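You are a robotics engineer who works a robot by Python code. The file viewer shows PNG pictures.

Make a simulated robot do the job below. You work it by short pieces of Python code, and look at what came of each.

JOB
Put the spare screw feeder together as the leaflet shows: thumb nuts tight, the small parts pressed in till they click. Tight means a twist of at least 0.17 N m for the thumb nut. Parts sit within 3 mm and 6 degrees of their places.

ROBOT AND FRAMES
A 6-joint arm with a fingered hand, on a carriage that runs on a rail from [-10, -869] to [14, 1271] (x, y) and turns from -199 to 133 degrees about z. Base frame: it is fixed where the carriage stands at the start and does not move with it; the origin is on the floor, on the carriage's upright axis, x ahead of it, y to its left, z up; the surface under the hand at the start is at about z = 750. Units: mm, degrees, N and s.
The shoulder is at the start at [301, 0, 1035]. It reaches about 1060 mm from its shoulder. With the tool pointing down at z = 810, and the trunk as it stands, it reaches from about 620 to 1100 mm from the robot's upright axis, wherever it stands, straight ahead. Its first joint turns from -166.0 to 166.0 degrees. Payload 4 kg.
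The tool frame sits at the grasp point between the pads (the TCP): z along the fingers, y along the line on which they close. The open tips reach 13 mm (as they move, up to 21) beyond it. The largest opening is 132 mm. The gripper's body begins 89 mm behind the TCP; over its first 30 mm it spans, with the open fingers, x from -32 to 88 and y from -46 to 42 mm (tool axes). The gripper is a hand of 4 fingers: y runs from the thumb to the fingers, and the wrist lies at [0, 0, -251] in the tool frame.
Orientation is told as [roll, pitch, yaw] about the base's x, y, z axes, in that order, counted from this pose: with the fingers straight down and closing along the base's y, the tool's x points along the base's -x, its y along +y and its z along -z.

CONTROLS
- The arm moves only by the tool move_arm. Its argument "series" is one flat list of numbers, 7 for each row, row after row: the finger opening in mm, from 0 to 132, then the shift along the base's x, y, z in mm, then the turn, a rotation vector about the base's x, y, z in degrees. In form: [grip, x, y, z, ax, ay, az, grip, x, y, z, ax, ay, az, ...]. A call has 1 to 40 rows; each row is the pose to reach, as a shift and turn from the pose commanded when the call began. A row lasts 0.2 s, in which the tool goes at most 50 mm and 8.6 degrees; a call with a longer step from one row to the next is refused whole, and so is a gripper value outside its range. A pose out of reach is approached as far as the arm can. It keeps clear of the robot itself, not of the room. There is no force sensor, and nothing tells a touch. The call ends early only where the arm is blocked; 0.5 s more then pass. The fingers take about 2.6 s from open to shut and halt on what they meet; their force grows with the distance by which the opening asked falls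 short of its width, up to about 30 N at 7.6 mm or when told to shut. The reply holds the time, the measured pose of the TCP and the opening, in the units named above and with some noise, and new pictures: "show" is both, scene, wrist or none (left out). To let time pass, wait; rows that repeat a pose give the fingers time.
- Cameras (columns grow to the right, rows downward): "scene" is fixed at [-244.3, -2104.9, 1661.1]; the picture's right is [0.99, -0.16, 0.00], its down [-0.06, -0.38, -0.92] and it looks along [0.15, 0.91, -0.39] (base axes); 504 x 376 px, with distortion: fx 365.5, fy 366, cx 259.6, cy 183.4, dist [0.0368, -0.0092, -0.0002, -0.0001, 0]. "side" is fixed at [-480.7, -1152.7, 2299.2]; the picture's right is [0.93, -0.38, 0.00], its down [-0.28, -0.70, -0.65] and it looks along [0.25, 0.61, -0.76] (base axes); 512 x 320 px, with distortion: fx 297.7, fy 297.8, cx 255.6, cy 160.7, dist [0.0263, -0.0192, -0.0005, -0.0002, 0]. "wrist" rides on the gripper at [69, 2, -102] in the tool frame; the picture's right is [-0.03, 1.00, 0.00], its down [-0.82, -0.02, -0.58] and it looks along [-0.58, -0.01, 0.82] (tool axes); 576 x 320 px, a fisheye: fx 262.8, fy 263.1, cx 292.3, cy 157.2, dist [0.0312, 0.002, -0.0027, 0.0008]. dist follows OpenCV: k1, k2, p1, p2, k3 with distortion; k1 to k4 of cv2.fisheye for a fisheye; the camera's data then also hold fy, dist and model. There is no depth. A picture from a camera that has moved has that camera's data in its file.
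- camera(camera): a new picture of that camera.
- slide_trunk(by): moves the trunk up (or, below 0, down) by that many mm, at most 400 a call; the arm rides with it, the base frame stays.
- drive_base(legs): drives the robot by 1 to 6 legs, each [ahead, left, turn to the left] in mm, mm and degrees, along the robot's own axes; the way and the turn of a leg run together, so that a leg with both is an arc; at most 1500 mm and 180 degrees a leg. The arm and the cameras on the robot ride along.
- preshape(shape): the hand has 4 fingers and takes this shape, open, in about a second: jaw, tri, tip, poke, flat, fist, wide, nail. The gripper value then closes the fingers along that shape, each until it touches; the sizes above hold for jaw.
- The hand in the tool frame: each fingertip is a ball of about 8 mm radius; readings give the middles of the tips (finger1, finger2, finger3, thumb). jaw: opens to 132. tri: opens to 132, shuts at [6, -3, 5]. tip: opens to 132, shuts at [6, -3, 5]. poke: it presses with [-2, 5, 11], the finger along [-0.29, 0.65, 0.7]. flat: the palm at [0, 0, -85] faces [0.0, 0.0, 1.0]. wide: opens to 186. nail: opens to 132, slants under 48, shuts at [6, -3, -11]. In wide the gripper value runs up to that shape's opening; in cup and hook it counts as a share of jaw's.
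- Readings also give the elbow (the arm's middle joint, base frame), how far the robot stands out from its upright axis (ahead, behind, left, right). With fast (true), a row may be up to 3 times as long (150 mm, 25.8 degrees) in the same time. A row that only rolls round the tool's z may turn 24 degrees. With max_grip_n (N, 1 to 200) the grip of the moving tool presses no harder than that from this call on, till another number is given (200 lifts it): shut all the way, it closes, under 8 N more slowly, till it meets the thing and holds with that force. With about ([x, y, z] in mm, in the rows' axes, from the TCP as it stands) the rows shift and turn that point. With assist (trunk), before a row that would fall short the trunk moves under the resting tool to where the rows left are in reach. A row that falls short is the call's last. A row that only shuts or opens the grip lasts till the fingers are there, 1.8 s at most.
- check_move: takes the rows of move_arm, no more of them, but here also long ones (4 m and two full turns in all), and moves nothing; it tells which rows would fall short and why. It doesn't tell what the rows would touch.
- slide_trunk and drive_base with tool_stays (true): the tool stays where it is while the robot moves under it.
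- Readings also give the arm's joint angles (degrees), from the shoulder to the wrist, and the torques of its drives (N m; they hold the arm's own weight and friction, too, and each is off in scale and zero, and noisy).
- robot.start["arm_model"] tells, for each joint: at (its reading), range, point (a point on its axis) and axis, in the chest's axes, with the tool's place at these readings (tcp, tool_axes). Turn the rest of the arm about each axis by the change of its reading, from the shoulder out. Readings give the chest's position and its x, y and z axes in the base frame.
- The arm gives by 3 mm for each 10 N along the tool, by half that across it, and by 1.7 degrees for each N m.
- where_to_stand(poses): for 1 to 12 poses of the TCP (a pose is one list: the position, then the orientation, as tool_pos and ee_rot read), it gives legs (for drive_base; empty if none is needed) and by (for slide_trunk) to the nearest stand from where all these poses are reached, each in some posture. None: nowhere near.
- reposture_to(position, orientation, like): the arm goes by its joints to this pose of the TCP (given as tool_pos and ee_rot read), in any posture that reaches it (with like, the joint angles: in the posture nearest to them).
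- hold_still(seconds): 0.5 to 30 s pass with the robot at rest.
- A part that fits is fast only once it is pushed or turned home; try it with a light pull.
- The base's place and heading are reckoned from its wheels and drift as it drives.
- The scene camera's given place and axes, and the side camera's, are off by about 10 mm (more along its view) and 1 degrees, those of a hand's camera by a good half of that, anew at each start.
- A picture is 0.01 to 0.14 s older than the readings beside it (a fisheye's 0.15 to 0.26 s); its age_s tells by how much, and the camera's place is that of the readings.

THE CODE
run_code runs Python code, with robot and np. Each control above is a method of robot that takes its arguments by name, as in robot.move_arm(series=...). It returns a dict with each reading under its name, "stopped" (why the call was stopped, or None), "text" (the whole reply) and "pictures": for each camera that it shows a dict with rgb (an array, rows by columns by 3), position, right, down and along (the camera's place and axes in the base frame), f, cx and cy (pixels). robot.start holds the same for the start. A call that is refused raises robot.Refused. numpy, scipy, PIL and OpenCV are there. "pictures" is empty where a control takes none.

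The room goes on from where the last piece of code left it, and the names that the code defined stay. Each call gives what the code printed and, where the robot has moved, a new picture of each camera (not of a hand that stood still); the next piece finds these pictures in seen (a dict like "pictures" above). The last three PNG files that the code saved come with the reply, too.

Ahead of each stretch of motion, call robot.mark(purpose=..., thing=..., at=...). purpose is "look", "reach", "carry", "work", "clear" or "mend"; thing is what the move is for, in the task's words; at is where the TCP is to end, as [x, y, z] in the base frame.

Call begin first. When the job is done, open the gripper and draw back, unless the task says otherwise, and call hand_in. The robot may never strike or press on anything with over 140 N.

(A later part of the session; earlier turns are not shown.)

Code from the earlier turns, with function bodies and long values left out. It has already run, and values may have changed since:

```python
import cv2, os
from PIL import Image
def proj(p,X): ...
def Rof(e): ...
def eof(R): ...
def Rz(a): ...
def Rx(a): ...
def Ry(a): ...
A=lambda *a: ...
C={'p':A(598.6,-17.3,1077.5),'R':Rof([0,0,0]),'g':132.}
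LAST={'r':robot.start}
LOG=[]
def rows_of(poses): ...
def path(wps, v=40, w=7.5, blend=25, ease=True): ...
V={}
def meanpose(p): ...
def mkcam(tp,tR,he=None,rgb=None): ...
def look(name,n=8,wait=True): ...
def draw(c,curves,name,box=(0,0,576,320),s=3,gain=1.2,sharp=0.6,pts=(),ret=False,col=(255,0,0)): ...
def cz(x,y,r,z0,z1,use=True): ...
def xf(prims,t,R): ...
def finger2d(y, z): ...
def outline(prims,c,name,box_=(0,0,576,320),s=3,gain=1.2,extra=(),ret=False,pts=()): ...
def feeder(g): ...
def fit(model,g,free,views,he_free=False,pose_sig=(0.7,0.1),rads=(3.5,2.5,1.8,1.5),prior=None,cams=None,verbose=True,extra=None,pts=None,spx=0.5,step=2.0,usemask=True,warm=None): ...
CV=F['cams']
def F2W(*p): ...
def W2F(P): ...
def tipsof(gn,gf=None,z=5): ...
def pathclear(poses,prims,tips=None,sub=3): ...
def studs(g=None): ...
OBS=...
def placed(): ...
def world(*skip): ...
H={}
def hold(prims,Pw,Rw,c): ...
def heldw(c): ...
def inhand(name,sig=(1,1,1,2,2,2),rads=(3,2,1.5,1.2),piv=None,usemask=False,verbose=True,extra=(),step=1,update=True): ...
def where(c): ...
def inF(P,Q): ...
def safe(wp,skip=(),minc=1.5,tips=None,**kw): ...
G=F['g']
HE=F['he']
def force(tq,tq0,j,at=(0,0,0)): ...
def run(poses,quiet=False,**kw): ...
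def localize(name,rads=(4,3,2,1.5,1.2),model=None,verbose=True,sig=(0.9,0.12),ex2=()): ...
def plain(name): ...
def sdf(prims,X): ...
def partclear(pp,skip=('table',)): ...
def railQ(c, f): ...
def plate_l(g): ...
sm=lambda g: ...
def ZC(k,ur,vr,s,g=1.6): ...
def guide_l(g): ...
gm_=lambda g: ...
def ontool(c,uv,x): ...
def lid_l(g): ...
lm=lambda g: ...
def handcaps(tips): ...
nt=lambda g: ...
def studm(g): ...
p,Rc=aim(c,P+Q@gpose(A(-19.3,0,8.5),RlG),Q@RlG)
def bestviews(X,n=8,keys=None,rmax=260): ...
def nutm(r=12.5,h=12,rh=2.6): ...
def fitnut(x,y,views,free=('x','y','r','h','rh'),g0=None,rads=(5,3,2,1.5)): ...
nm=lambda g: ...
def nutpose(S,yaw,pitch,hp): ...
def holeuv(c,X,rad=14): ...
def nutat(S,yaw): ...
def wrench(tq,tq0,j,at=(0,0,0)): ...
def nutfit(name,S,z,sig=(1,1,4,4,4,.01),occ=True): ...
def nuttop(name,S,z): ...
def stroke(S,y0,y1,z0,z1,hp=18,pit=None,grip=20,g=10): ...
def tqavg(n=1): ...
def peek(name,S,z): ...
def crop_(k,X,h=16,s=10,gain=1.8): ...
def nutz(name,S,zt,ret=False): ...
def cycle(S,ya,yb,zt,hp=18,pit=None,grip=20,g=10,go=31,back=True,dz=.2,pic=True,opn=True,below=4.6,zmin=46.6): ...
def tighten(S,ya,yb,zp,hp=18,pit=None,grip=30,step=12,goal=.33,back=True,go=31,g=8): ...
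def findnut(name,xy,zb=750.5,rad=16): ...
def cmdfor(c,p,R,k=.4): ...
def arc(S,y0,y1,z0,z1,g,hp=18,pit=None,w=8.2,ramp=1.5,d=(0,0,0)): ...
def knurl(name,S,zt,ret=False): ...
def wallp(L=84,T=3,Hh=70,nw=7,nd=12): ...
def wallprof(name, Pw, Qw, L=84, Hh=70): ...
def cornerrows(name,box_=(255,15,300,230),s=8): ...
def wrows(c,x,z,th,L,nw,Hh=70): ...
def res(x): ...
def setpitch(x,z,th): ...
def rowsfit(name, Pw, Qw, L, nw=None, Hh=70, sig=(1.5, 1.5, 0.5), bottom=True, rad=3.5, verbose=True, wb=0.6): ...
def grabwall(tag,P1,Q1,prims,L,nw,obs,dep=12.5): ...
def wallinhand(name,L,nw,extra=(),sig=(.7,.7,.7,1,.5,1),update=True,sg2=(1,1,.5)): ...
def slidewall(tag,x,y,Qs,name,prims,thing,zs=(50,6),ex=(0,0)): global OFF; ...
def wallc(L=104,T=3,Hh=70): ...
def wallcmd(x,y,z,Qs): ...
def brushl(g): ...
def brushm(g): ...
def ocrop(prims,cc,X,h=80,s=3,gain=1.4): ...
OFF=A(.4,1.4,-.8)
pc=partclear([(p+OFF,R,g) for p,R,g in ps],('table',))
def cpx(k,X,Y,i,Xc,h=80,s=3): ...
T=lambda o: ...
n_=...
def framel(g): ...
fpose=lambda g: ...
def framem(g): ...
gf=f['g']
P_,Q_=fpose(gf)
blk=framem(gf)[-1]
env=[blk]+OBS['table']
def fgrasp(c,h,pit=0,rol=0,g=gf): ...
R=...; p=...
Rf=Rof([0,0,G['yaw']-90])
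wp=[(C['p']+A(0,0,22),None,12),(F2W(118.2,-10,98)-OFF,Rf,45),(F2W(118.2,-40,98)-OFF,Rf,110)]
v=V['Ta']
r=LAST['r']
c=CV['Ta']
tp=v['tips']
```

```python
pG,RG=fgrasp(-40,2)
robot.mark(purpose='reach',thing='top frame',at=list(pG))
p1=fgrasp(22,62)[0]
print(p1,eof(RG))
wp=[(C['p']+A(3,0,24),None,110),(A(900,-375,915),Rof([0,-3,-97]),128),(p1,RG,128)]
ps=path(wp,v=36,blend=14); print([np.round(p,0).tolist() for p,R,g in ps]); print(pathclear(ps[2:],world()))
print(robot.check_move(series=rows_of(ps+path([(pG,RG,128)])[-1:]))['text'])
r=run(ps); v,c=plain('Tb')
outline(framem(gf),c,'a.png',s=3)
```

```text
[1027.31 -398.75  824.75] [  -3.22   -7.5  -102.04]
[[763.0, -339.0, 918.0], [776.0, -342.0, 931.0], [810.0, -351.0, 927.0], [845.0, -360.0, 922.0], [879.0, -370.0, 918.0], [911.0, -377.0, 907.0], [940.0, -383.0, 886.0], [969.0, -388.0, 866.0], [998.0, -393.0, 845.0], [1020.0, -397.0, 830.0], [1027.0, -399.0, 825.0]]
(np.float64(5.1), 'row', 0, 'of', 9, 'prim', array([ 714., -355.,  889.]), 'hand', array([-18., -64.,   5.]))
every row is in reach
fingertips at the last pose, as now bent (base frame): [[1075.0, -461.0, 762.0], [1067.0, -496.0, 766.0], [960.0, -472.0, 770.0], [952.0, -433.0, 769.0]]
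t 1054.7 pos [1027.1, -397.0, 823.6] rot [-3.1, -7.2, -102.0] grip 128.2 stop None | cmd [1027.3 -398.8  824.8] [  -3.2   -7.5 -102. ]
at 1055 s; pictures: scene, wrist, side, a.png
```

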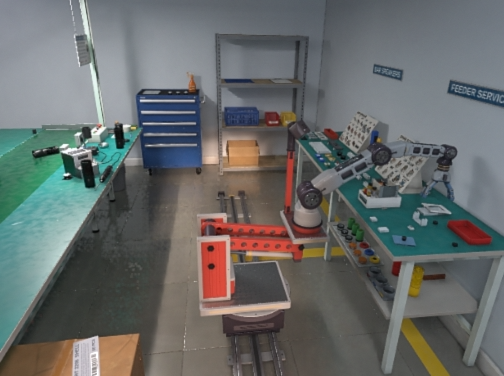

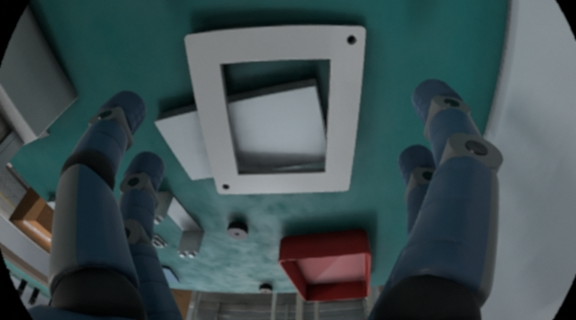

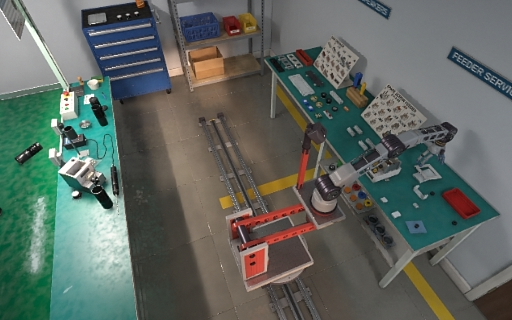

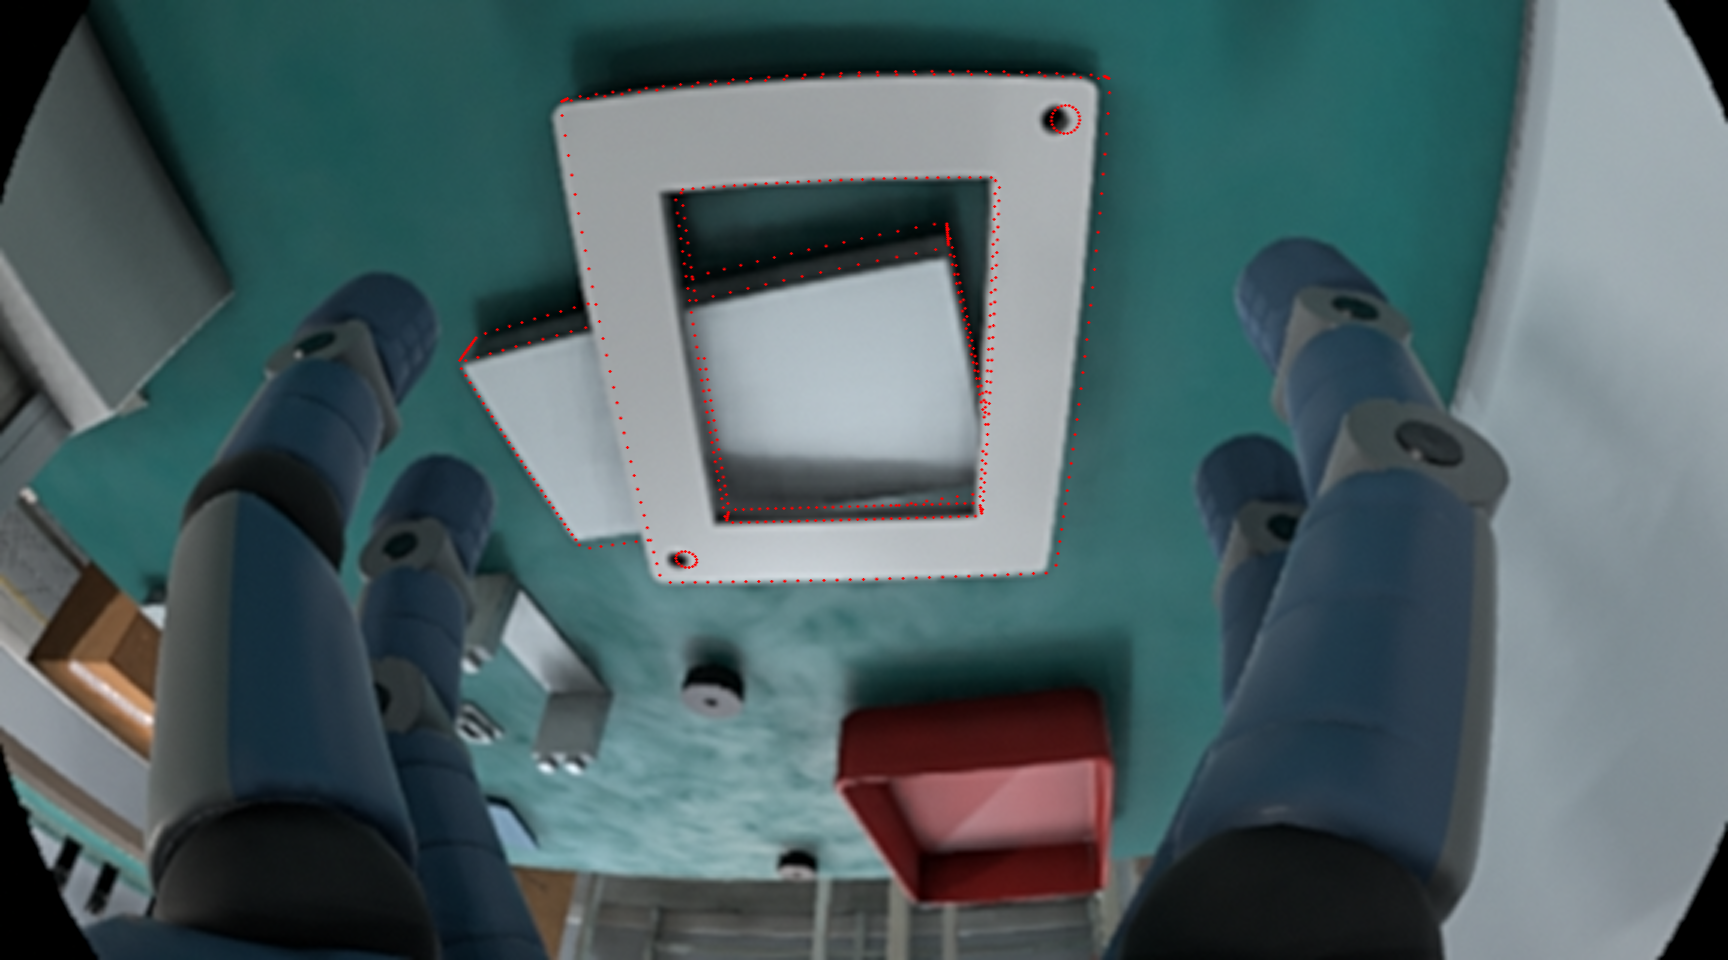

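```python
g0=dict(gf); g0['x']-=3
f=fit(framem,g0,['x','y','z','yaw','pi','ro','kx','ky','ka'],['Tb'],cams={'Tb':CV['Tb']},rads=(5,3,2),prior=dict(z=.5,pi=.5,ro=.5),step=1.5)
g1=f['g']
fr=['x','y','z','yaw','pi','ro','a_','b_','ia','ib','t','hx','hy','hr','kx','ky','ka','kl','kw','kh']
f=fit(framem,g1,fr,['Tb','Ua','Ub','Qd','Qi','Ci','Nd','K24','Og','Bg'],rads=(4,3,2,1.5,1.2),step=1.5,prior=dict(hx=1,hy=1,hr=1))
g2=f['g']; c=f['cams']['Tb']; CF2=f['cams']
outline(framem(g2),c,'a.png',box_=(140,10,400,210),s=6)
P_,Q_=fpose(g2)
Image.fromarray(np.hstack([draw(c,[],'',tuple(np.r_[np.round(proj(c,P_+Q_@A(s*47.65,s*57.8,5.7)))-20,np.round(proj(c,P_+Q_@A(s*47.65,s*57.8,5.7)))+20].astype(int)),16,1.2,ret=True) for s in(1,-1)])).save('b.png')
```

```text
x=1014.94(0.08) y=-427.70(0.11) z=761.43(0.19) yaw=-12.48(0.12) pi=3.33(0.26) ro=-7.56(0.16) kx=981.19(0.15) ky=-441.90(0.14) ka=-0.53(0.18)
   Tb 470 med 0.44 
x=1015.99(0.37) y=-427.25(0.31) z=761.95(0.20) yaw=-12.48(0.09) pi=3.34(0.10) ro=-7.49(0.10) a_=113.02(0.29) b_=132.99(0.22) ia=69.26(0.22) ib=89.77(0.17) t=5.70(0.10) hx=47.69(0.19) hy=57.65(0.16) hr=2.66(0.10) kx=981.36(0.33) ky=-441.47(0.45) ka=-0.74(0.09) kl=130.13(0.27) kw=72.17(0.67) kh=11.10(0.17)
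   Tb 466 med 0.23 [ 0.96  0.09  0.03 -0.   -0.01  0.  ]
   Ua 292 med 0.16 [-0.38 -0.46 -0.51 -0.01  0.03 -0.03]
   Ub 204 med 0.12 [-0.64 -0.33 -0.59 -0.01  0.01  0.01]
   Qd 190 med 0.32 [ 0.28  0.12  0.17  0.   -0.03  0.03]
   Qi 326 med 0.2 [ 0.66  0.33  0.19  0.01 -0.01  0.03]
   Ci 244 med 0.2 [ 0.1   0.06  0.06 -0.   -0.01  0.02]
   Nd 412 med 0.18 [-0.37 -0.05  0.04 -0.03  0.04 -0.02]
   K24 355 med 0.18 [-0.04  0.34 -0.27  0.03  0.01  0.01]
   Og 355 med 0.17 [-0.22 -0.15 -0.31 -0.    0.03 -0.04]
   Bg 334 med 0.2 [-0.36  0.04 -0.34  0.02  0.06  0.  ]
at 1055 s; pictures: a.png, b.png
```

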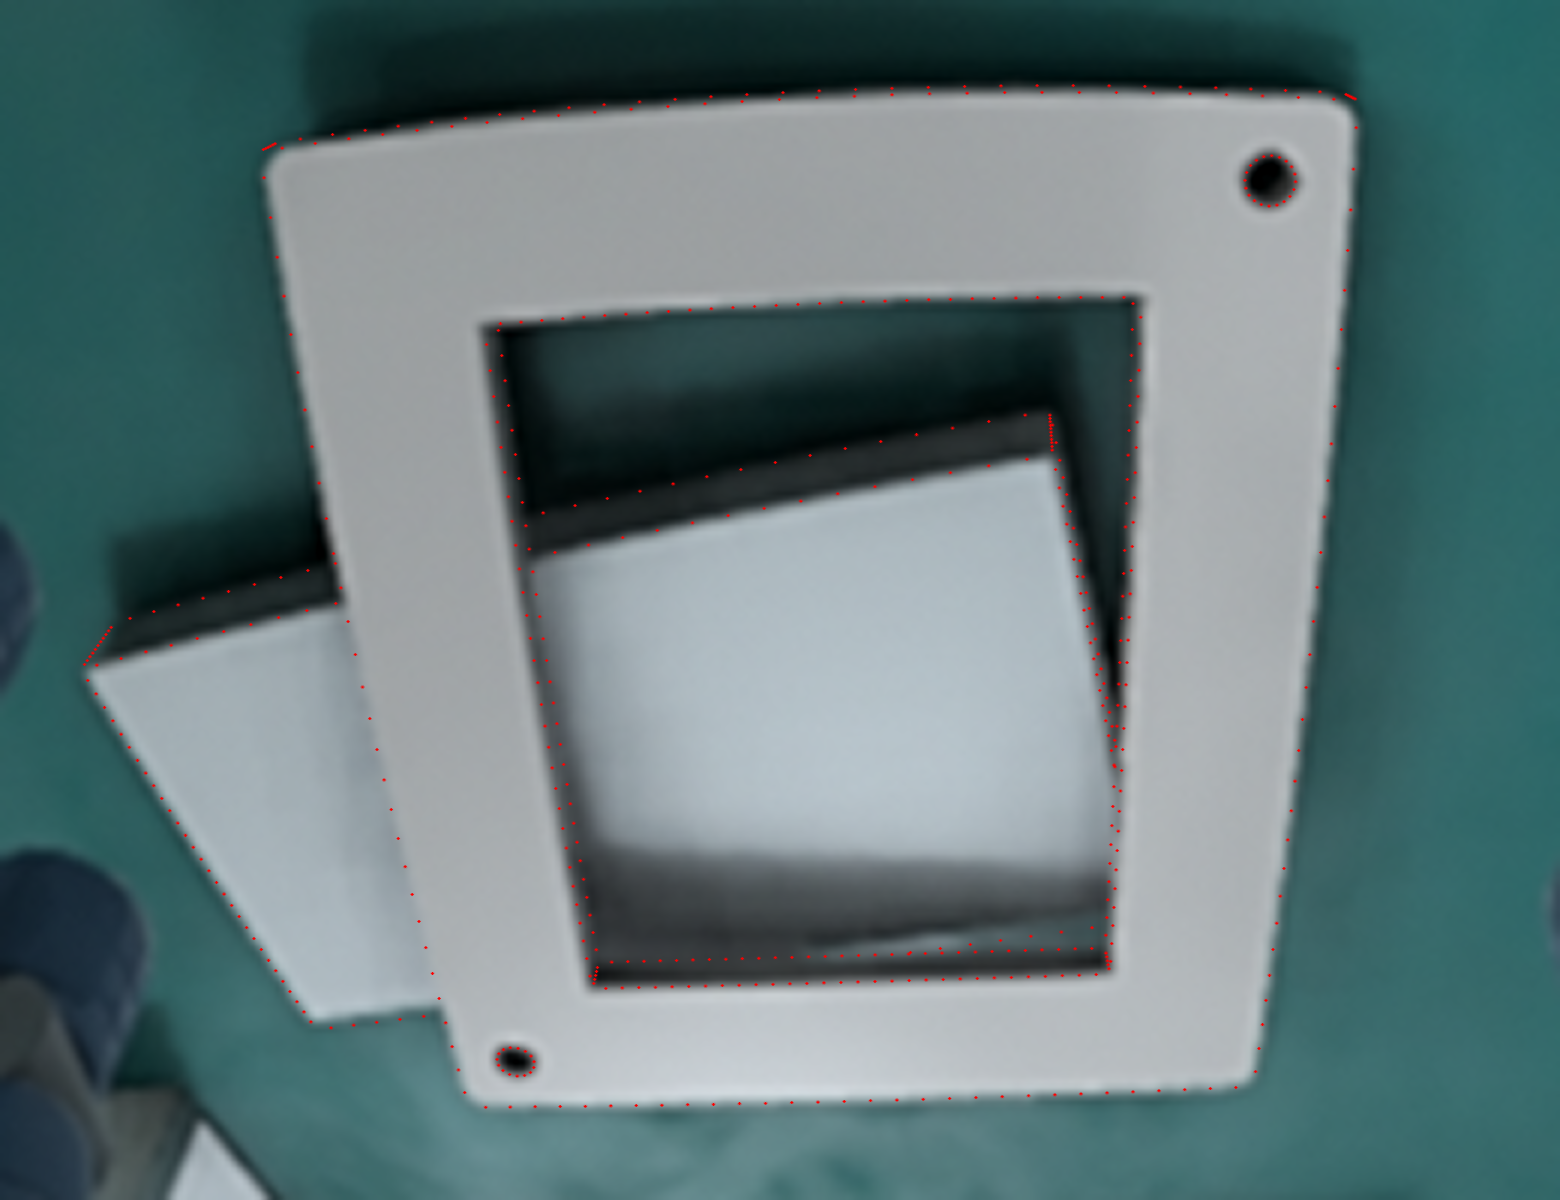

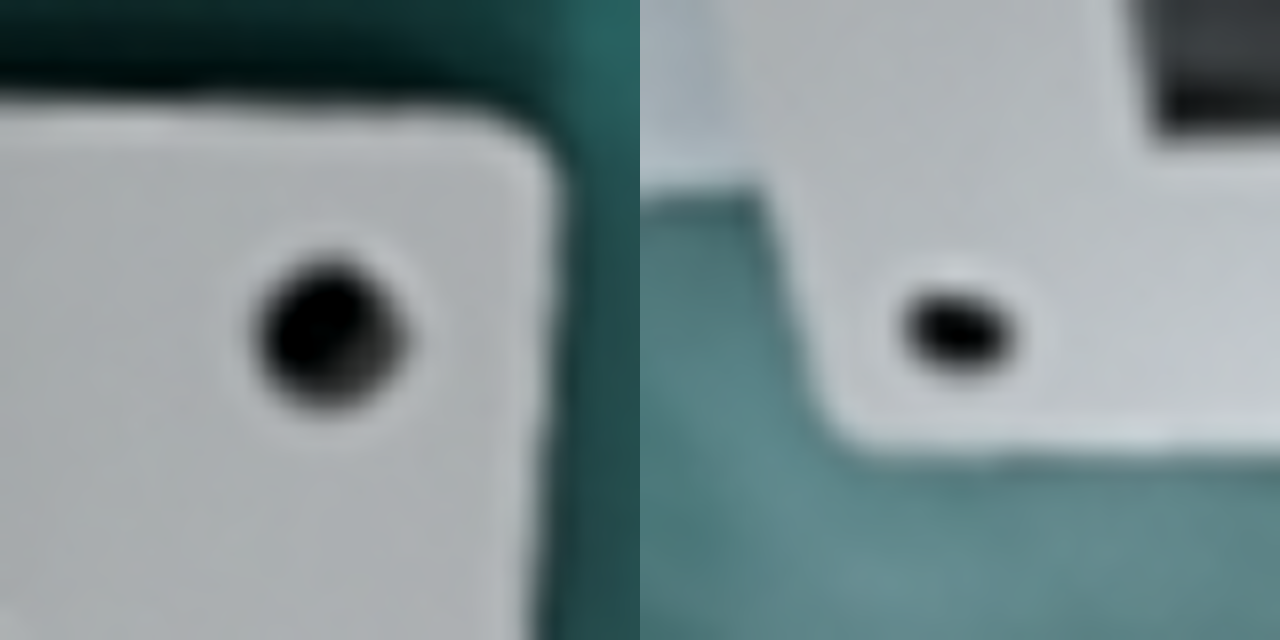

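```python
gf=dict(g2); gf['kh']=11.6; P_,Q_=fpose(gf); blk=framem(gf)[-1]; env=[blk]+OBS['table']; print(OBS['table'])
OBS['frame']=[p for p in xf(framel(gf),*fpose(gf)) if p[0]=='b']; OBS['blocks'][4]=blk
for c_ in (10,6,3,0,-30,-40):
    out=[]
    for h in (2,3,4):
        p,R=fgrasp(c_,h,g=gf); d=[]
        for t in range(4):
            d.append(min(float(sdf(env,(p+R@A(tipsof(g_)[t]))[None]).min())-8 for g_ in (110,116,122,128)))
        out.append(np.round(d,1).tolist())
    print(c_,out)
print(V['Tb']['tips'], CF2['Tb']['tp']-V['Tb']['cp'], CV['Tb']['tp']-V['Tb']['cp'])
# tip heights seen so far at wide gaps
for k in V:
    if 'tips' in V[k] and V[k].get('gw',0)>60: print(k,V[k]['gw'],V[k]['tips'])
```

```text
[('b', array([930.  ,   0.  , 724.97]), array([370.  , 900.  ,  24.97]), array([[1., 0., 0.],
       [0., 1., 0.],
       [0., 0., 1.]]), True)]
10 [[-1.8, 2.8, -1.4, 6.0], [-0.9, 3.8, -0.4, 7.0], [0.1, 4.8, 0.6, 8.0]]
6 [[-1.3, 3.4, -0.8, 6.5], [-0.3, 4.3, 0.2, 7.5], [0.7, 5.3, 1.1, 7.8]]
3 [[-0.9, 3.7, -0.4, 4.4], [0.1, 4.7, 0.5, 4.7], [1.0, 5.7, 1.5, 5.2]]
0 [[-0.5, 4.1, -0.1, 1.7], [0.4, 5.1, 0.9, 2.2], [1.4, 6.1, 1.9, 2.7]]
-30 [[3.4, 8.0, 3.8, -0.8], [4.3, 9.0, 4.8, 0.2], [5.3, 10.0, 5.8, 1.1]]
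-40 [[4.7, 9.3, 5.1, 0.5], [5.6, 10.3, 6.1, 1.5], [6.6, 11.3, 7.1, 2.4]]
[[18.3, 71.7, 5.4], [-18.6, 71.7, 5.1], [-18.8, -71.9, 4.7], [17.9, -71.5, 4.7]] [ 0.68  1.06 -0.81] [-0.28  0.97 -0.84]
L1 131.9 [[18.7, 73.7, 5.2], [-18.1, 74.1, 4.6], [-17.6, -74.3, 5.0], [18.1, -74.3, 5.3]]
L2 184.7 [[18.6, 102.7, -13.2], [-18.1, 103.3, -12.8], [-17.5, -103.5, -12.9], [17.7, -100.0, -14.0]]
L3 184.7 [[18.6, 102.7, -13.2], [-18.1, 103.3, -12.8], [-17.5, -103.5, -12.9], [17.7, -100.0, -14.0]]
L4 184.7 [[18.6, 102.7, -13.2], [-18.1, 103.3, -12.8], [-17.5, -103.5, -12.9], [17.7, -100.0, -14.0]]
L5 184.7 [[18.6, 102.7, -13.2], [-18.1, 103.3, -12.8], [-17.5, -103.5, -12.9], [17.7, -100.0, -14.0]]
L5b 184.7 [[18.6, 102.7, -13.2], [-18.1, 103.3, -12.8], [-17.5, -103.5, -12.9], [17.7, -100.0, -14.0]]
A1 184.7 [[18.6, 102.7, -13.2], [-18.1, 103.3, -12.8], [-17.5, -103.5, -12.9], [17.7, -100.0, -14.0]]
A2 184.7 [[18.6, 102.7, -13.2], [-18.1, 103.3, -12.8], [-17.5, -103.5, -12.9], [17.7, -100.0, -14.0]]
A3 184.7 [[18.6, 102.7, -13.2], [-18.1, 103.3, -12.8], [-17.5, -103.5, -12.9], [17.7, -100.0, -14.0]]
F_tip132 131.4 [[18.4, 75.1, 4.5], [-17.6, 75.4, 5.5], [-17.3, -74.6, 4.7], [18.3, -75.0, 4.9]]
Wh 69.1 [[17.4, 42.7, 5.4], [-17.6, 41.9, 4.7], [-17.7, -42.9, 4.8], [17.8, -42.7, 5.5]]
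Wi 65.8 [[18.4, 41.3, 4.6], [-17.8, 41.1, 4.7], [-18.3, -40.9, 4.6], [18.0, -41.2, 5.3]]
Wn 64.2 [[18.3, 39.7, 4.9], [-17.3, 39.9, 5.7], [-17.6, -40.5, 5.0], [17.9, -40.2, 5.8]]
Ta 101.8 [[18.9, 62.9, 4.2], [-17.6, 62.6, 5.9], [-17.7, -46.4, 8.3], [18.0, -62.4, 5.1]]
Tb 128.2 [[18.3, 71.7, 5.4], [-18.6, 71.7, 5.1], [-18.8, -71.9, 4.7], [17.9, -71.5, 4.7]]
at 1055 s; pictures: none, as the robot has not moved
```

```python
pG,RG=fgrasp(3,3.6,g=gf); c=CF2['Tb']
pc,Rc=cmdfor(c,pG,RG,.6); print(pG,pc,eof(Rc))
robot.mark(purpose='reach',thing='top frame',at=list(pG))
n_=Q_[:,2]
wp=[(pc+n_*22,Rc,128),(pc,Rc,128)]
ps=path(wp,v=16,blend=6); print(pathclear([(p+OFF,R,g) for p,R,g in ps],world()))
r=run(ps); v,c=plain('Tc')
f=fit(framem,gf,[],['Tc'],rads=(4,3,2,1.5),step=1.5,pose_sig=(1.2,.15)); c=f['cams']['Tc']; CV['Tc']=c
print('tips in frame',[(Q_.T@(c['tp']+c['tR']@A(t)-P_)).round(1) for t in tipsof(128)],v['tips'],v['tq'],V['Tb']['tq'])
outline(framem(gf),c,'a.png',s=3)
```

```text
Traceback (most recent call last):
  File "code289", line 2, in <module>
    pc,Rc=cmdfor(c,pG,RG,.6); print(pG,pc,eof(Rc))
          ~~~~~~^^^^^^^^^^^^
  File "code228", line 2, in cmdfor
    v=vof(c); return p-(k*(c['tp']-v['cp'])+(1-k)*OFF),R@c['tR'].T@v['cR']
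  File "code77", line 2, in vof
    def vof(c): return V[[k for k,x in CV.items() if x is c][0]]
                         ~~~~~~~~~~~~~~~~~~~~~~~~~~~~~~~~~~~^^^
IndexError: list index out of range
at 1055 s; pictures: none, as the robot has not moved
```

```python
pG,RG=fgrasp(3,3.6,g=gf); c=CV['Tb']=CF2['Tb']
pc,Rc=cmdfor(c,pG,RG,.6); print(pG,pc,eof(Rc))
robot.mark(purpose='reach',thing='top frame',at=list(pG))
n_=Q_[:,2]
wp=[(pc+n_*22,Rc,128),(pc,Rc,128)]
ps=path(wp,v=16,blend=6); pcl=pathclear([(p+OFF,R,g) for p,R,g in ps],world()); print(pcl); assert pcl[0]>-.3
r=run(ps); v,c=plain('Tc')
f=fit(framem,gf,[],['Tc'],rads=(4,3,2,1.5),step=1.5,pose_sig=(1.2,.15)); c=f['cams']['Tc']; CV['Tc']=c
print('tips in frame',[(Q_.T@(c['tp']+c['tR']@A(t)-P_)).round(1) for t in tipsof(128)],v['tips'],v['tq'],V['Tb']['tq'])
outline(framem(gf),c,'a.png',s=3)
```

```text
[1017.33 -423.35  770.08] [1016.77 -424.55  770.88] [  -3.58   -7.72 -101.97]
(np.float64(0.3), 'row', 5, 'of', 6, 'prim', array([930.,   0., 725.]), 'hand', array([18., 72.,  5.]))
t 1056.7 pos [1016.5, -423.2, 769.2] rot [-3.4, -7.8, -102.1] grip 128.2 stop None | cmd [1016.8 -424.6  770.9] [  -3.6   -7.7 -102. ]

   Tc 383 med 0.31 [ 0.52 -0.6  -0.18 -0.05  0.   -0.01]
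tips in frame [array([71.8, 20.2,  2.7]), array([ 71.8, -15.8,   2.9]), array([-72.2, -15.7,   3. ]), array([-72.2,  20.3,   2.8])] [[18.3, 71.7, 5.4], [-18.6, 71.7, 5.1], [-18.8, -71.9, 4.7], [17.9, -71.5, 4.7]] [0.15, -28.35, 0.15, -5.7, -0.18, 0.21, 0.0] [0.18, -28.82, 0.18, -5.36, -0.16, 0.09, 0.0]
at 1057 s; pictures: scene, wrist, side, a.png
```

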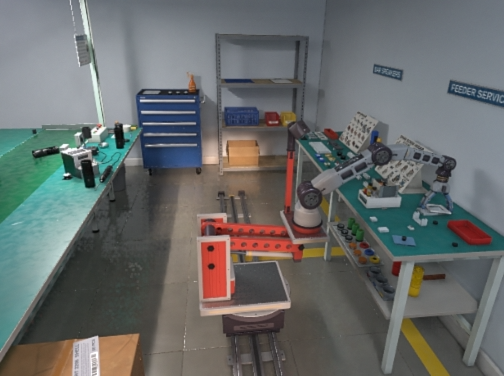

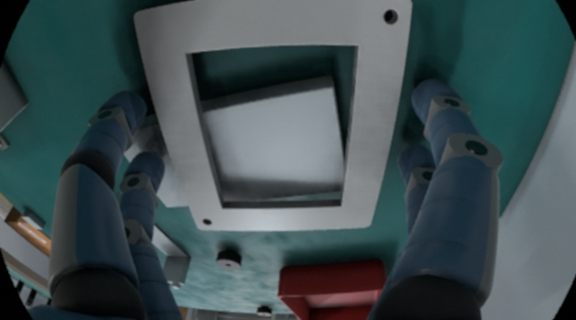

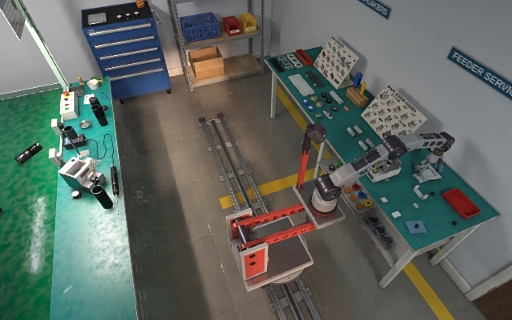

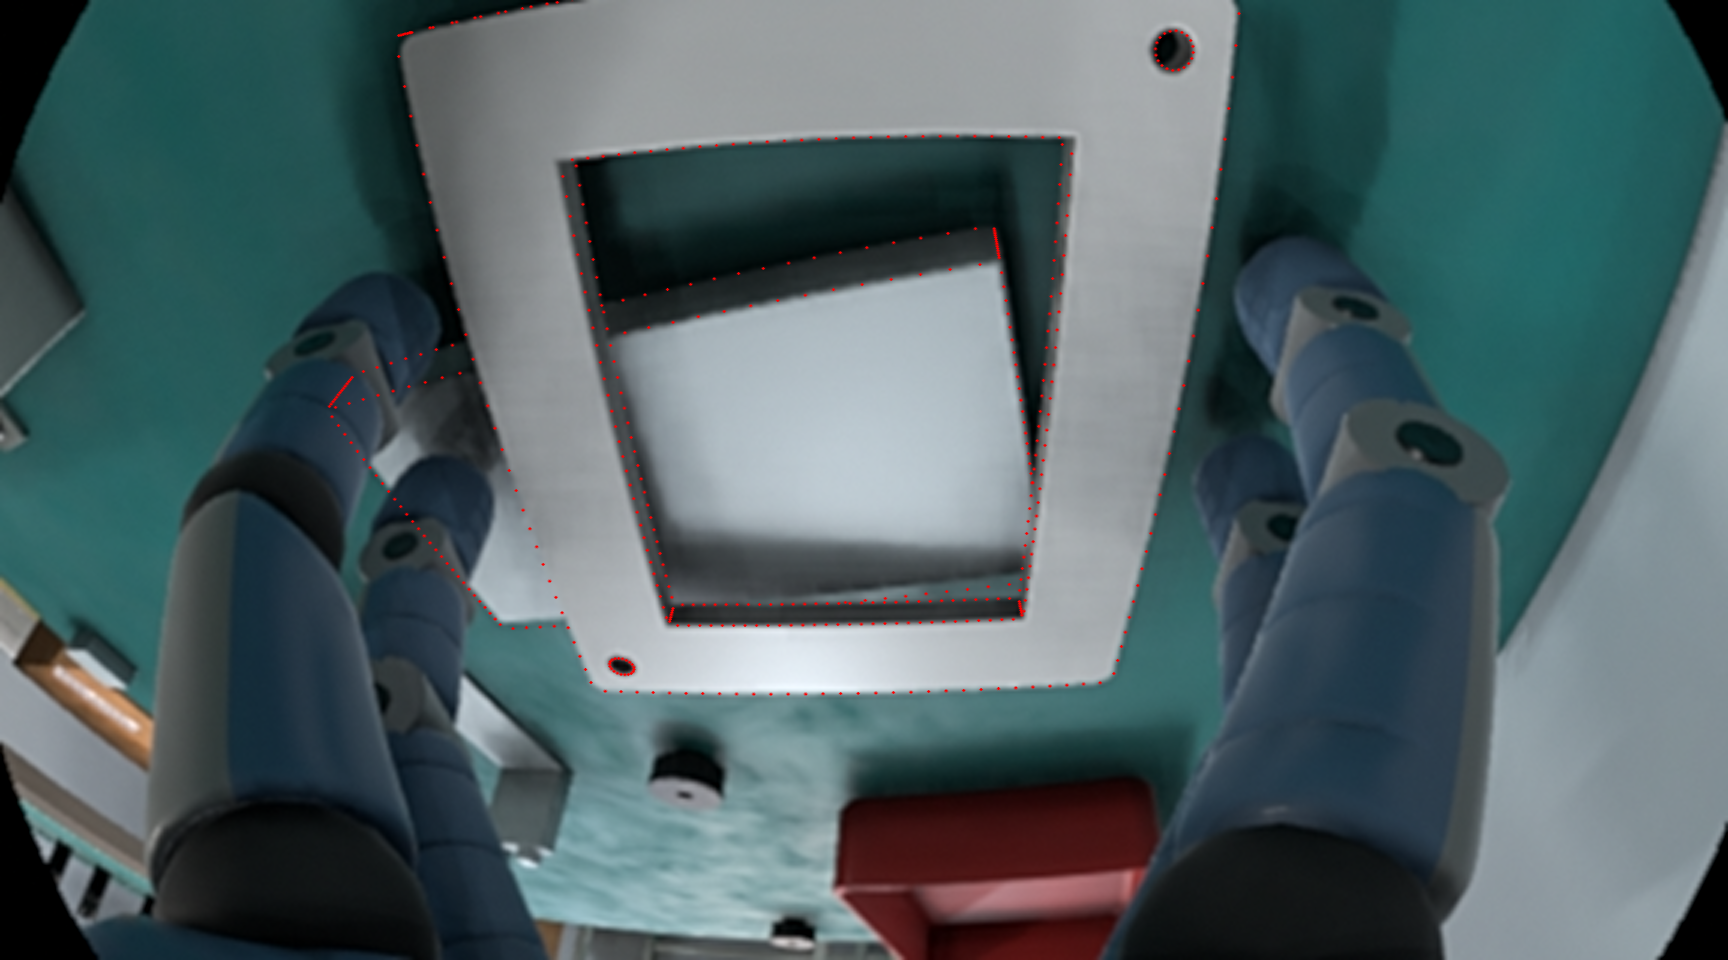

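```python
r=run([(C['p'].copy(),C['R'].copy(),100)],max_grip_n=20)
v,c=plain('Td'); print(v['tips'],v['gw'])
hold(framel(gf),P_,Q_,CV['Tc']); CV['Td']=mkcam(CV['Tc']['tp'],CV['Tc']['tR'],HE,v['rgb'])
t0,Q0=H['t'].copy(),H['R'].copy()
P1,Q1=inhand('Td',sig=(2,2,2,2,2,2)); print(H['t'],t0)
outline(heldw(CV['Td']),CV['Td'],'a.png',s=3)
```

```text
t 1058.4 pos [1016.5, -423.4, 770.6] rot [-3.4, -7.6, -102.1] grip 108.8 stop None | cmd [1016.8 -424.6  770.9] [  -3.6   -7.7 -102. ]
[[18.3, 59.5, 5.9], [-17.7, 60.3, 6.1], [-17.9, -61.7, 6.8], [18.8, -62.0, 6.1]] 108.0
tx=0.05(0.08) ty=-1.08(0.07) tz=0.37(0.14) ax=-0.27(0.18) ay=-0.43(0.12) az=-0.19(0.08)
   Td 308 med 0.25 
[-2.2  -0.88  8.24] [-2.25  0.19  7.88]
at 1059 s; pictures: scene, wrist, side, a.png
```

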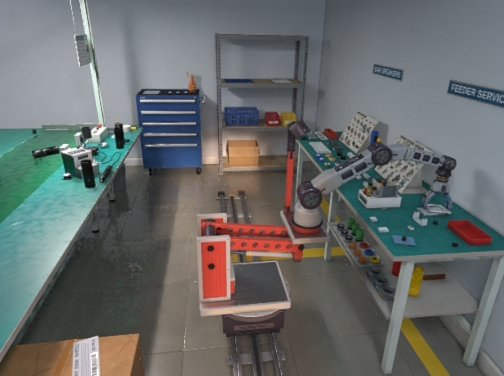

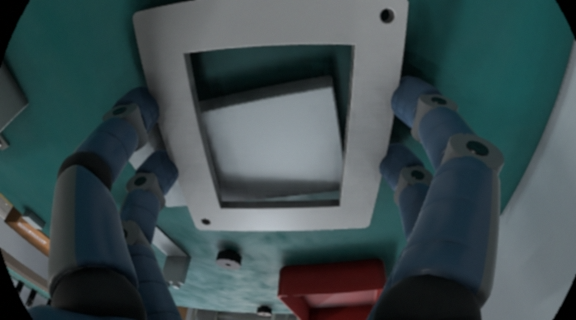

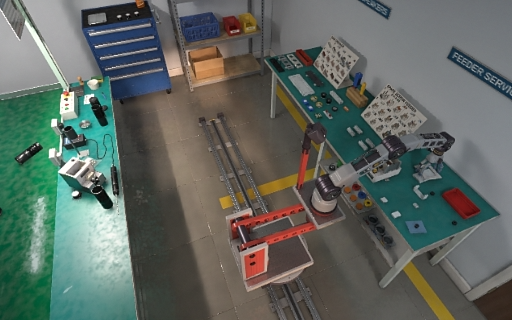

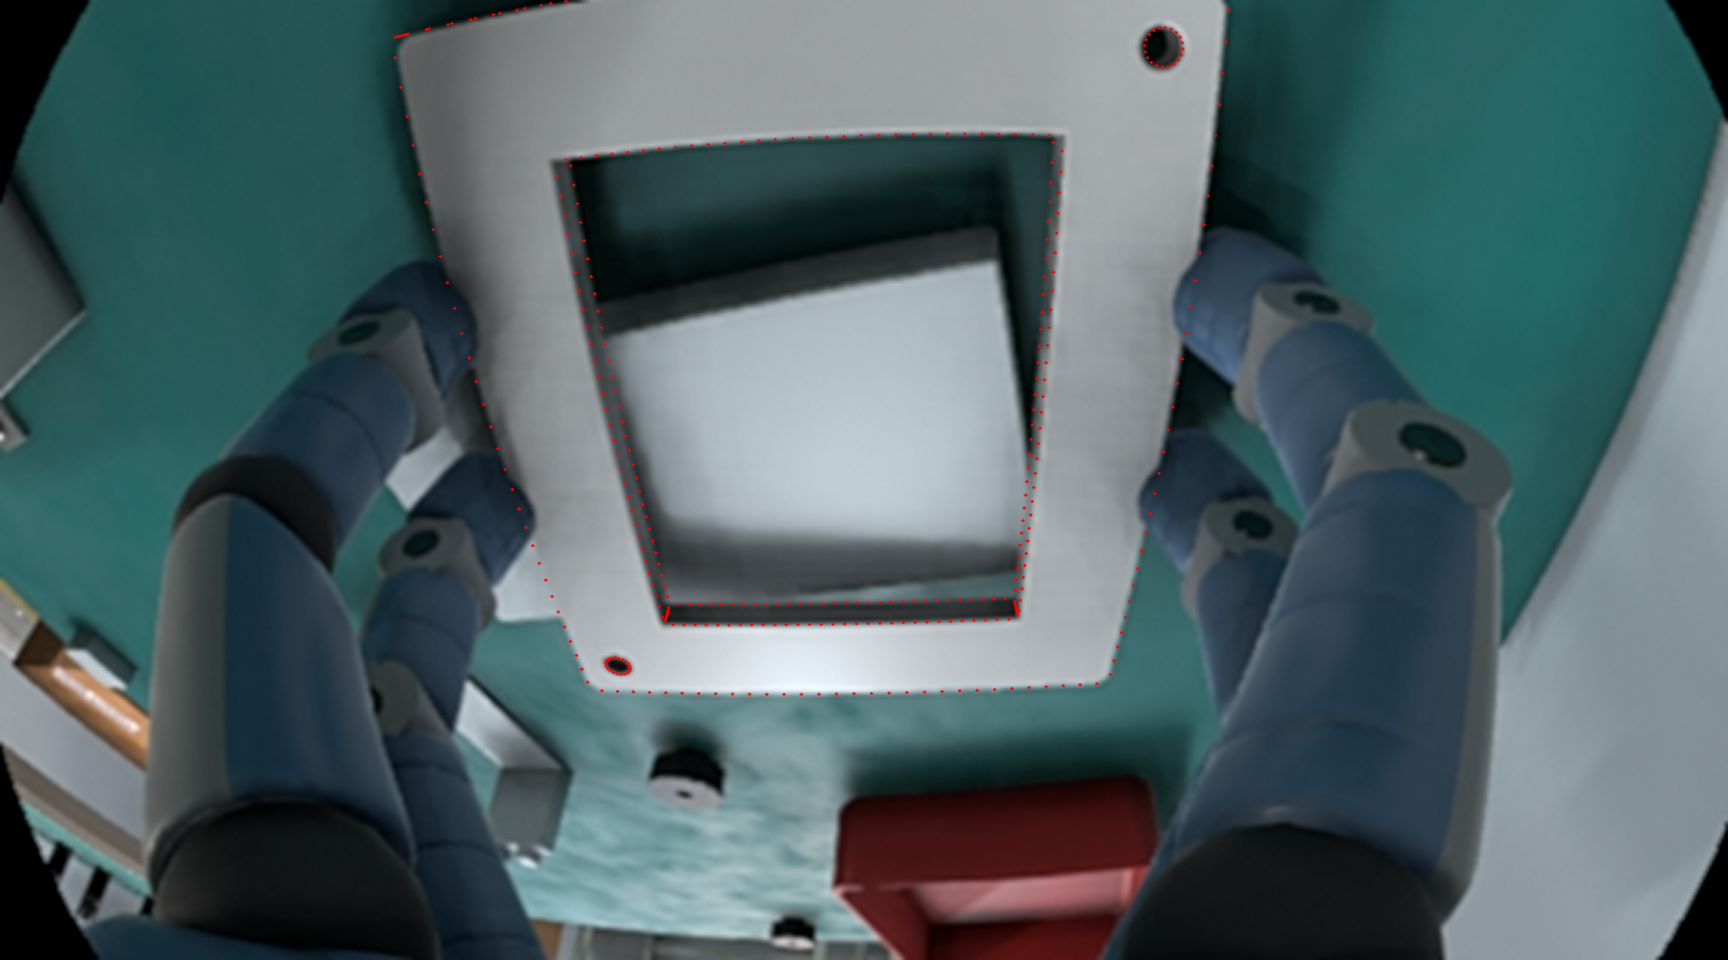

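```python
OBS.pop('frame')
XS=118.2; QF=Rz(G['yaw'])
ph,Rh=wallcmd(XS,0,102,QF)
robot.mark(purpose='carry',thing='top frame',at=list(wallcmd(XS,0,70.5,QF)[0]))
wp=[(C['p']+A(0,0,25),None,100),(A(965,-395,885),Rof([-1,-3,-97]),100),(ph+A(95,-28,14),Rh,100),(ph+A(15,-3,10),Rh,100),(ph,Rh,100)]
ps=path(wp,v=26,blend=12); print(partclear(ps)); print(pathclear(ps[1:],world(),tipsof(108)))
r=run(ps,max_grip_n=20)
v=look('Te'); c=CV['Te']=mkcam(*meanpose(v),HE,v['rgb']); inhand('Te',sig=(2,2,2,2,2,2)); print(H['t'])
c=localize('Te'); print(inF(*where(c))); TQ=v['tq']
outline(feeder(G)+studs()+placed(),c,'a.png',s=3,extra=heldw(c)); outline(heldw(c),c,'b.png',s=3)
```

```text
[6, 21, 42, 63, 85, 95, 82, 63, 47, 37, 36, 33, 30, 27, 26, 19, 16]
(np.float64(9.4), 'row', 0, 'of', 16, 'prim', array([ 981., -441.,  756.]), 'hand', array([ 18., -62.,   5.]))
t 1062.7 pos [763.6, -294.9, 921.2] rot [0.0, -0.1, -91.4] grip 107.9 stop None | cmd [ 763.1 -297.1  921.1] [ -0.3   0.1 -90.8]
tx=0.02(0.08) ty=-0.21(0.09) tz=0.11(0.16) ax=-0.15(0.19) ay=-0.21(0.14) az=-0.19(0.09)
   Te 311 med 0.34 
[-2.18 -1.09  8.35]
Te tool-cmd [ 0.5   2.15 -0.24] [-0.07 -0.2  -0.43] tool-mean [-0.33  0.07  0.48] [ 0.    0.   -0.01]
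(array([118.09,   0.77, 102.45]), array([-0.27, -0.35, -0.04]))
at 1063 s; pictures: scene, wrist, side, a.png, b.png
```

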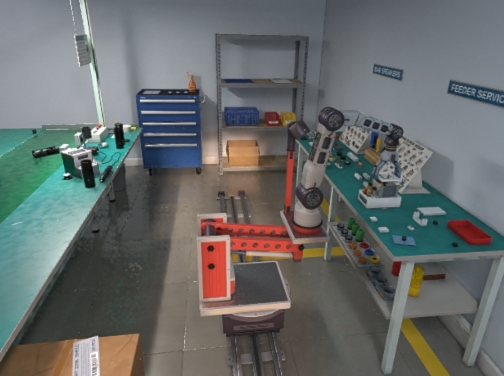

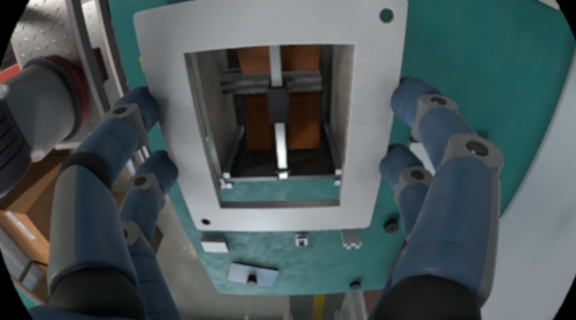

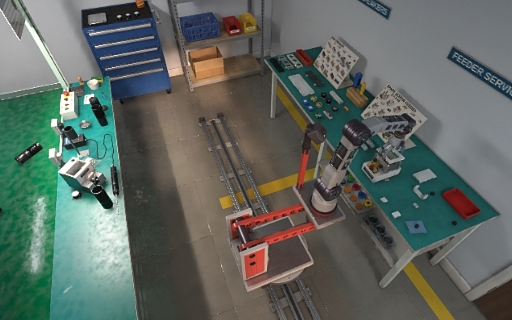

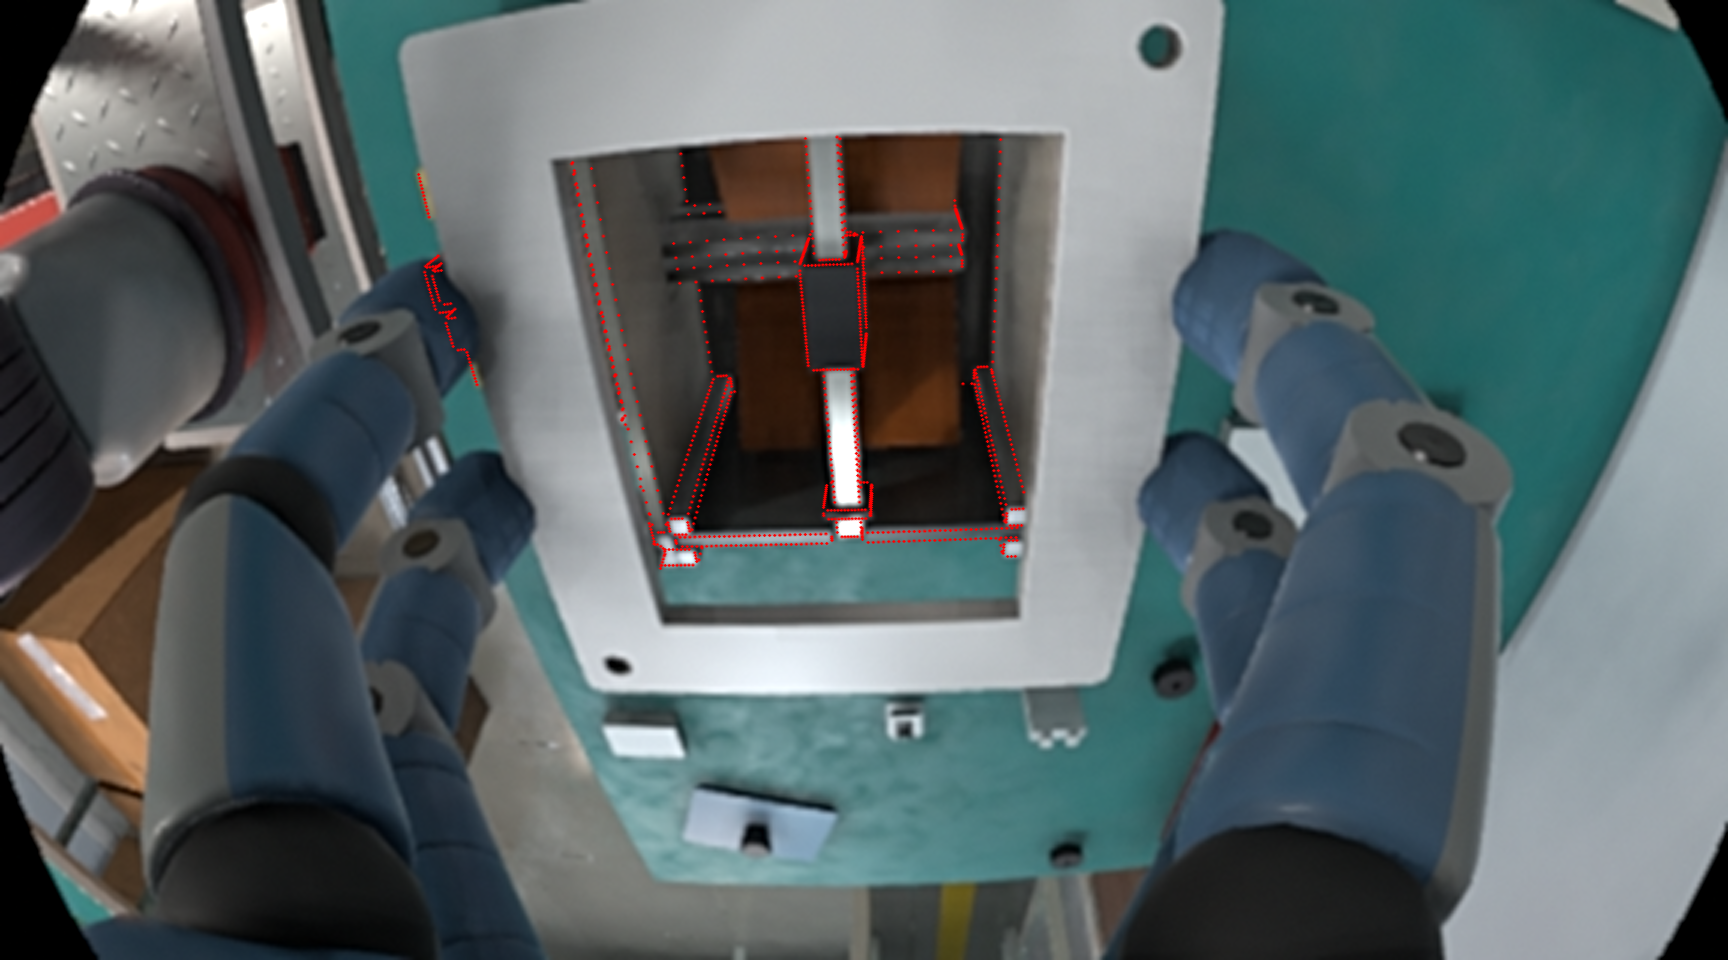

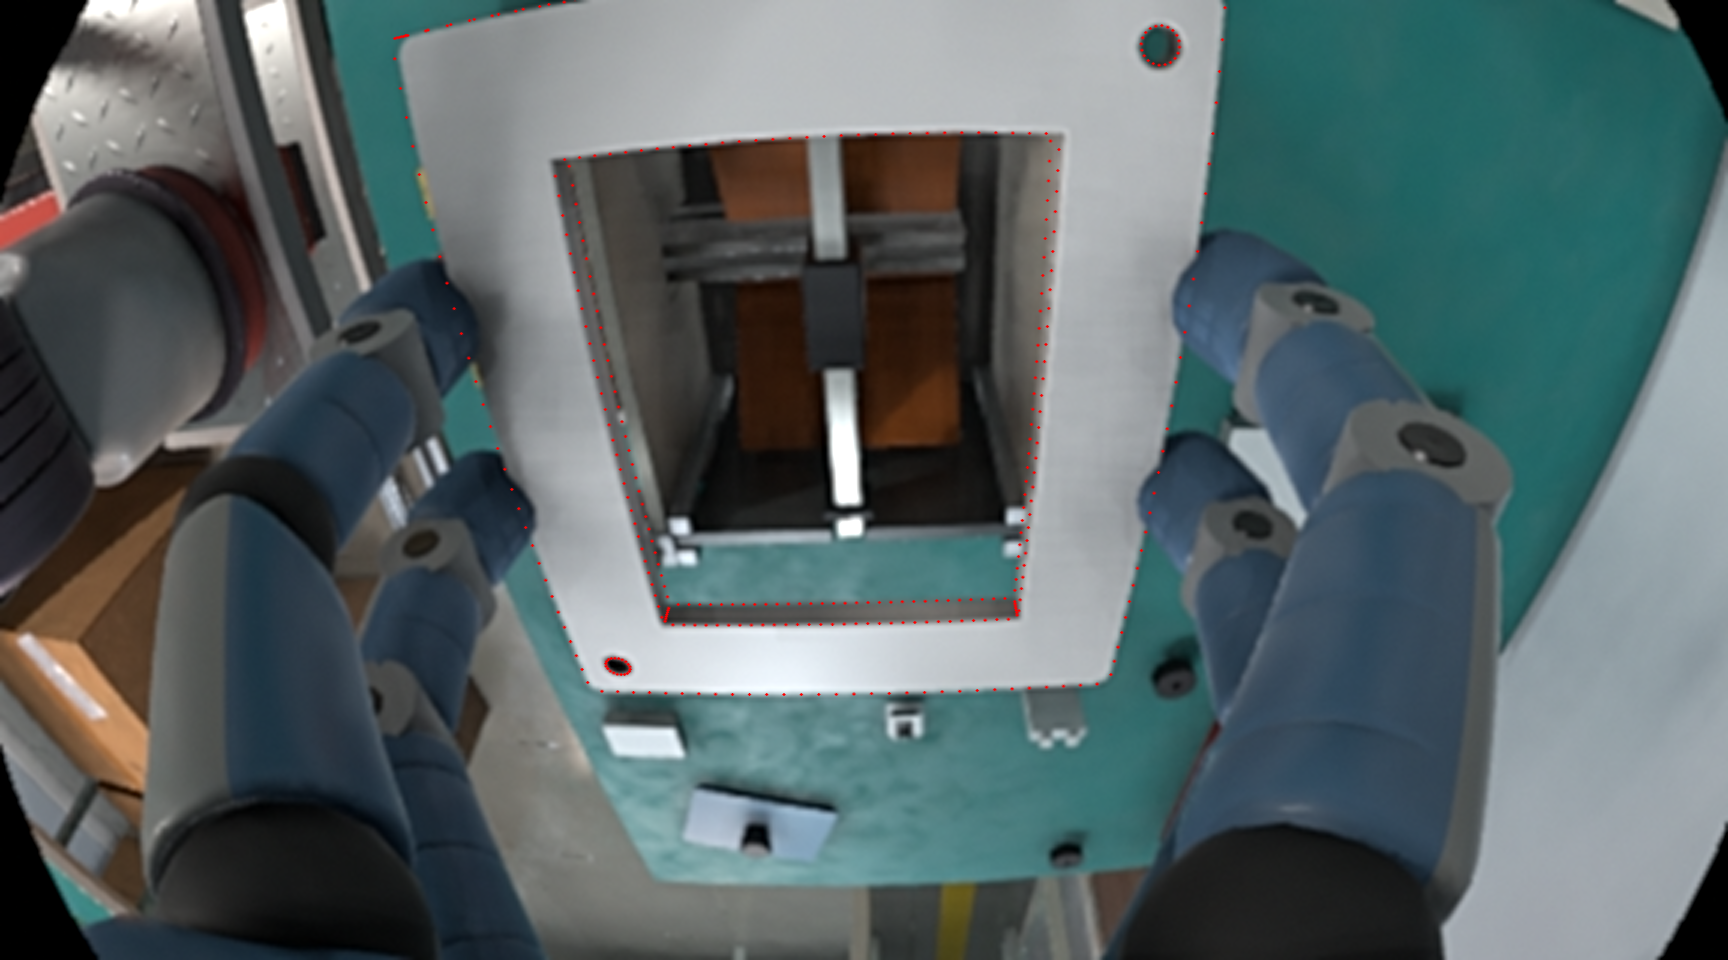

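```python
gs=dict(s1x=70.55,s1y=-57.8,s2x=165.85,s2y=57.8,st=87.3,sr=2.45)
def studm(g): return xf([cz(g['s1x'],g['s1y'],g['sr'],70.1,g['st']),cz(g['s2x'],g['s2y'],g['sr'],70.1,g['st'])],F2W(0,0,0),Rz(G['yaw']))
ks=[k for k in CV if k[0] in 'BCDPQ' and k in V]
S1=F2W(70.55,-57.8,84); S2=F2W(165.85,57.8,84)
b1=[k for d,k in bestviews(S1,14,ks)]; b2=[k for d,k in bestviews(S2,14,ks)]
def cr(k,S):
    im=ocrop(studm(gs),CV[k],S,h=18,s=7,gain=1.3); cv2.putText(im,k,(3,14),0,.5,(255,255,0),1); return im
rows=[np.hstack([cr(k,S) for k in b[i:i+7]]) for S,b in((S1,b1),(S2,b2)) for i in(0,7)]
Image.fromarray(np.vstack(rows)).save('a.png')
```

```text
Traceback (most recent call last):
  File "code293", line 9, in <module>
    Image.fromarray(np.vstack(rows)).save('a.png')
                    ~~~~~~~~~^^^^^^
ValueError: all the input array dimensions except for the concatenation axis must match exactly, but along dimension 1, the array at index 0 has size 1764 and the array at index 3 has size 1512
at 1063 s; pictures: none, as the robot has not moved
```

```python
def sheet(ims,n,name):
    h,w=ims[0].shape[:2]; ims=ims+[np.zeros_like(ims[0])]*((-len(ims))%n)
    Image.fromarray(np.vstack([np.hstack(ims[i:i+n]) for i in range(0,len(ims),n)])).save(name)
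sheet([cr(k,S1) for k in b1]+[cr(k,S2) for k in b2],7,'a.png')
```

```text
at 1063 s; pictures: a.png
```

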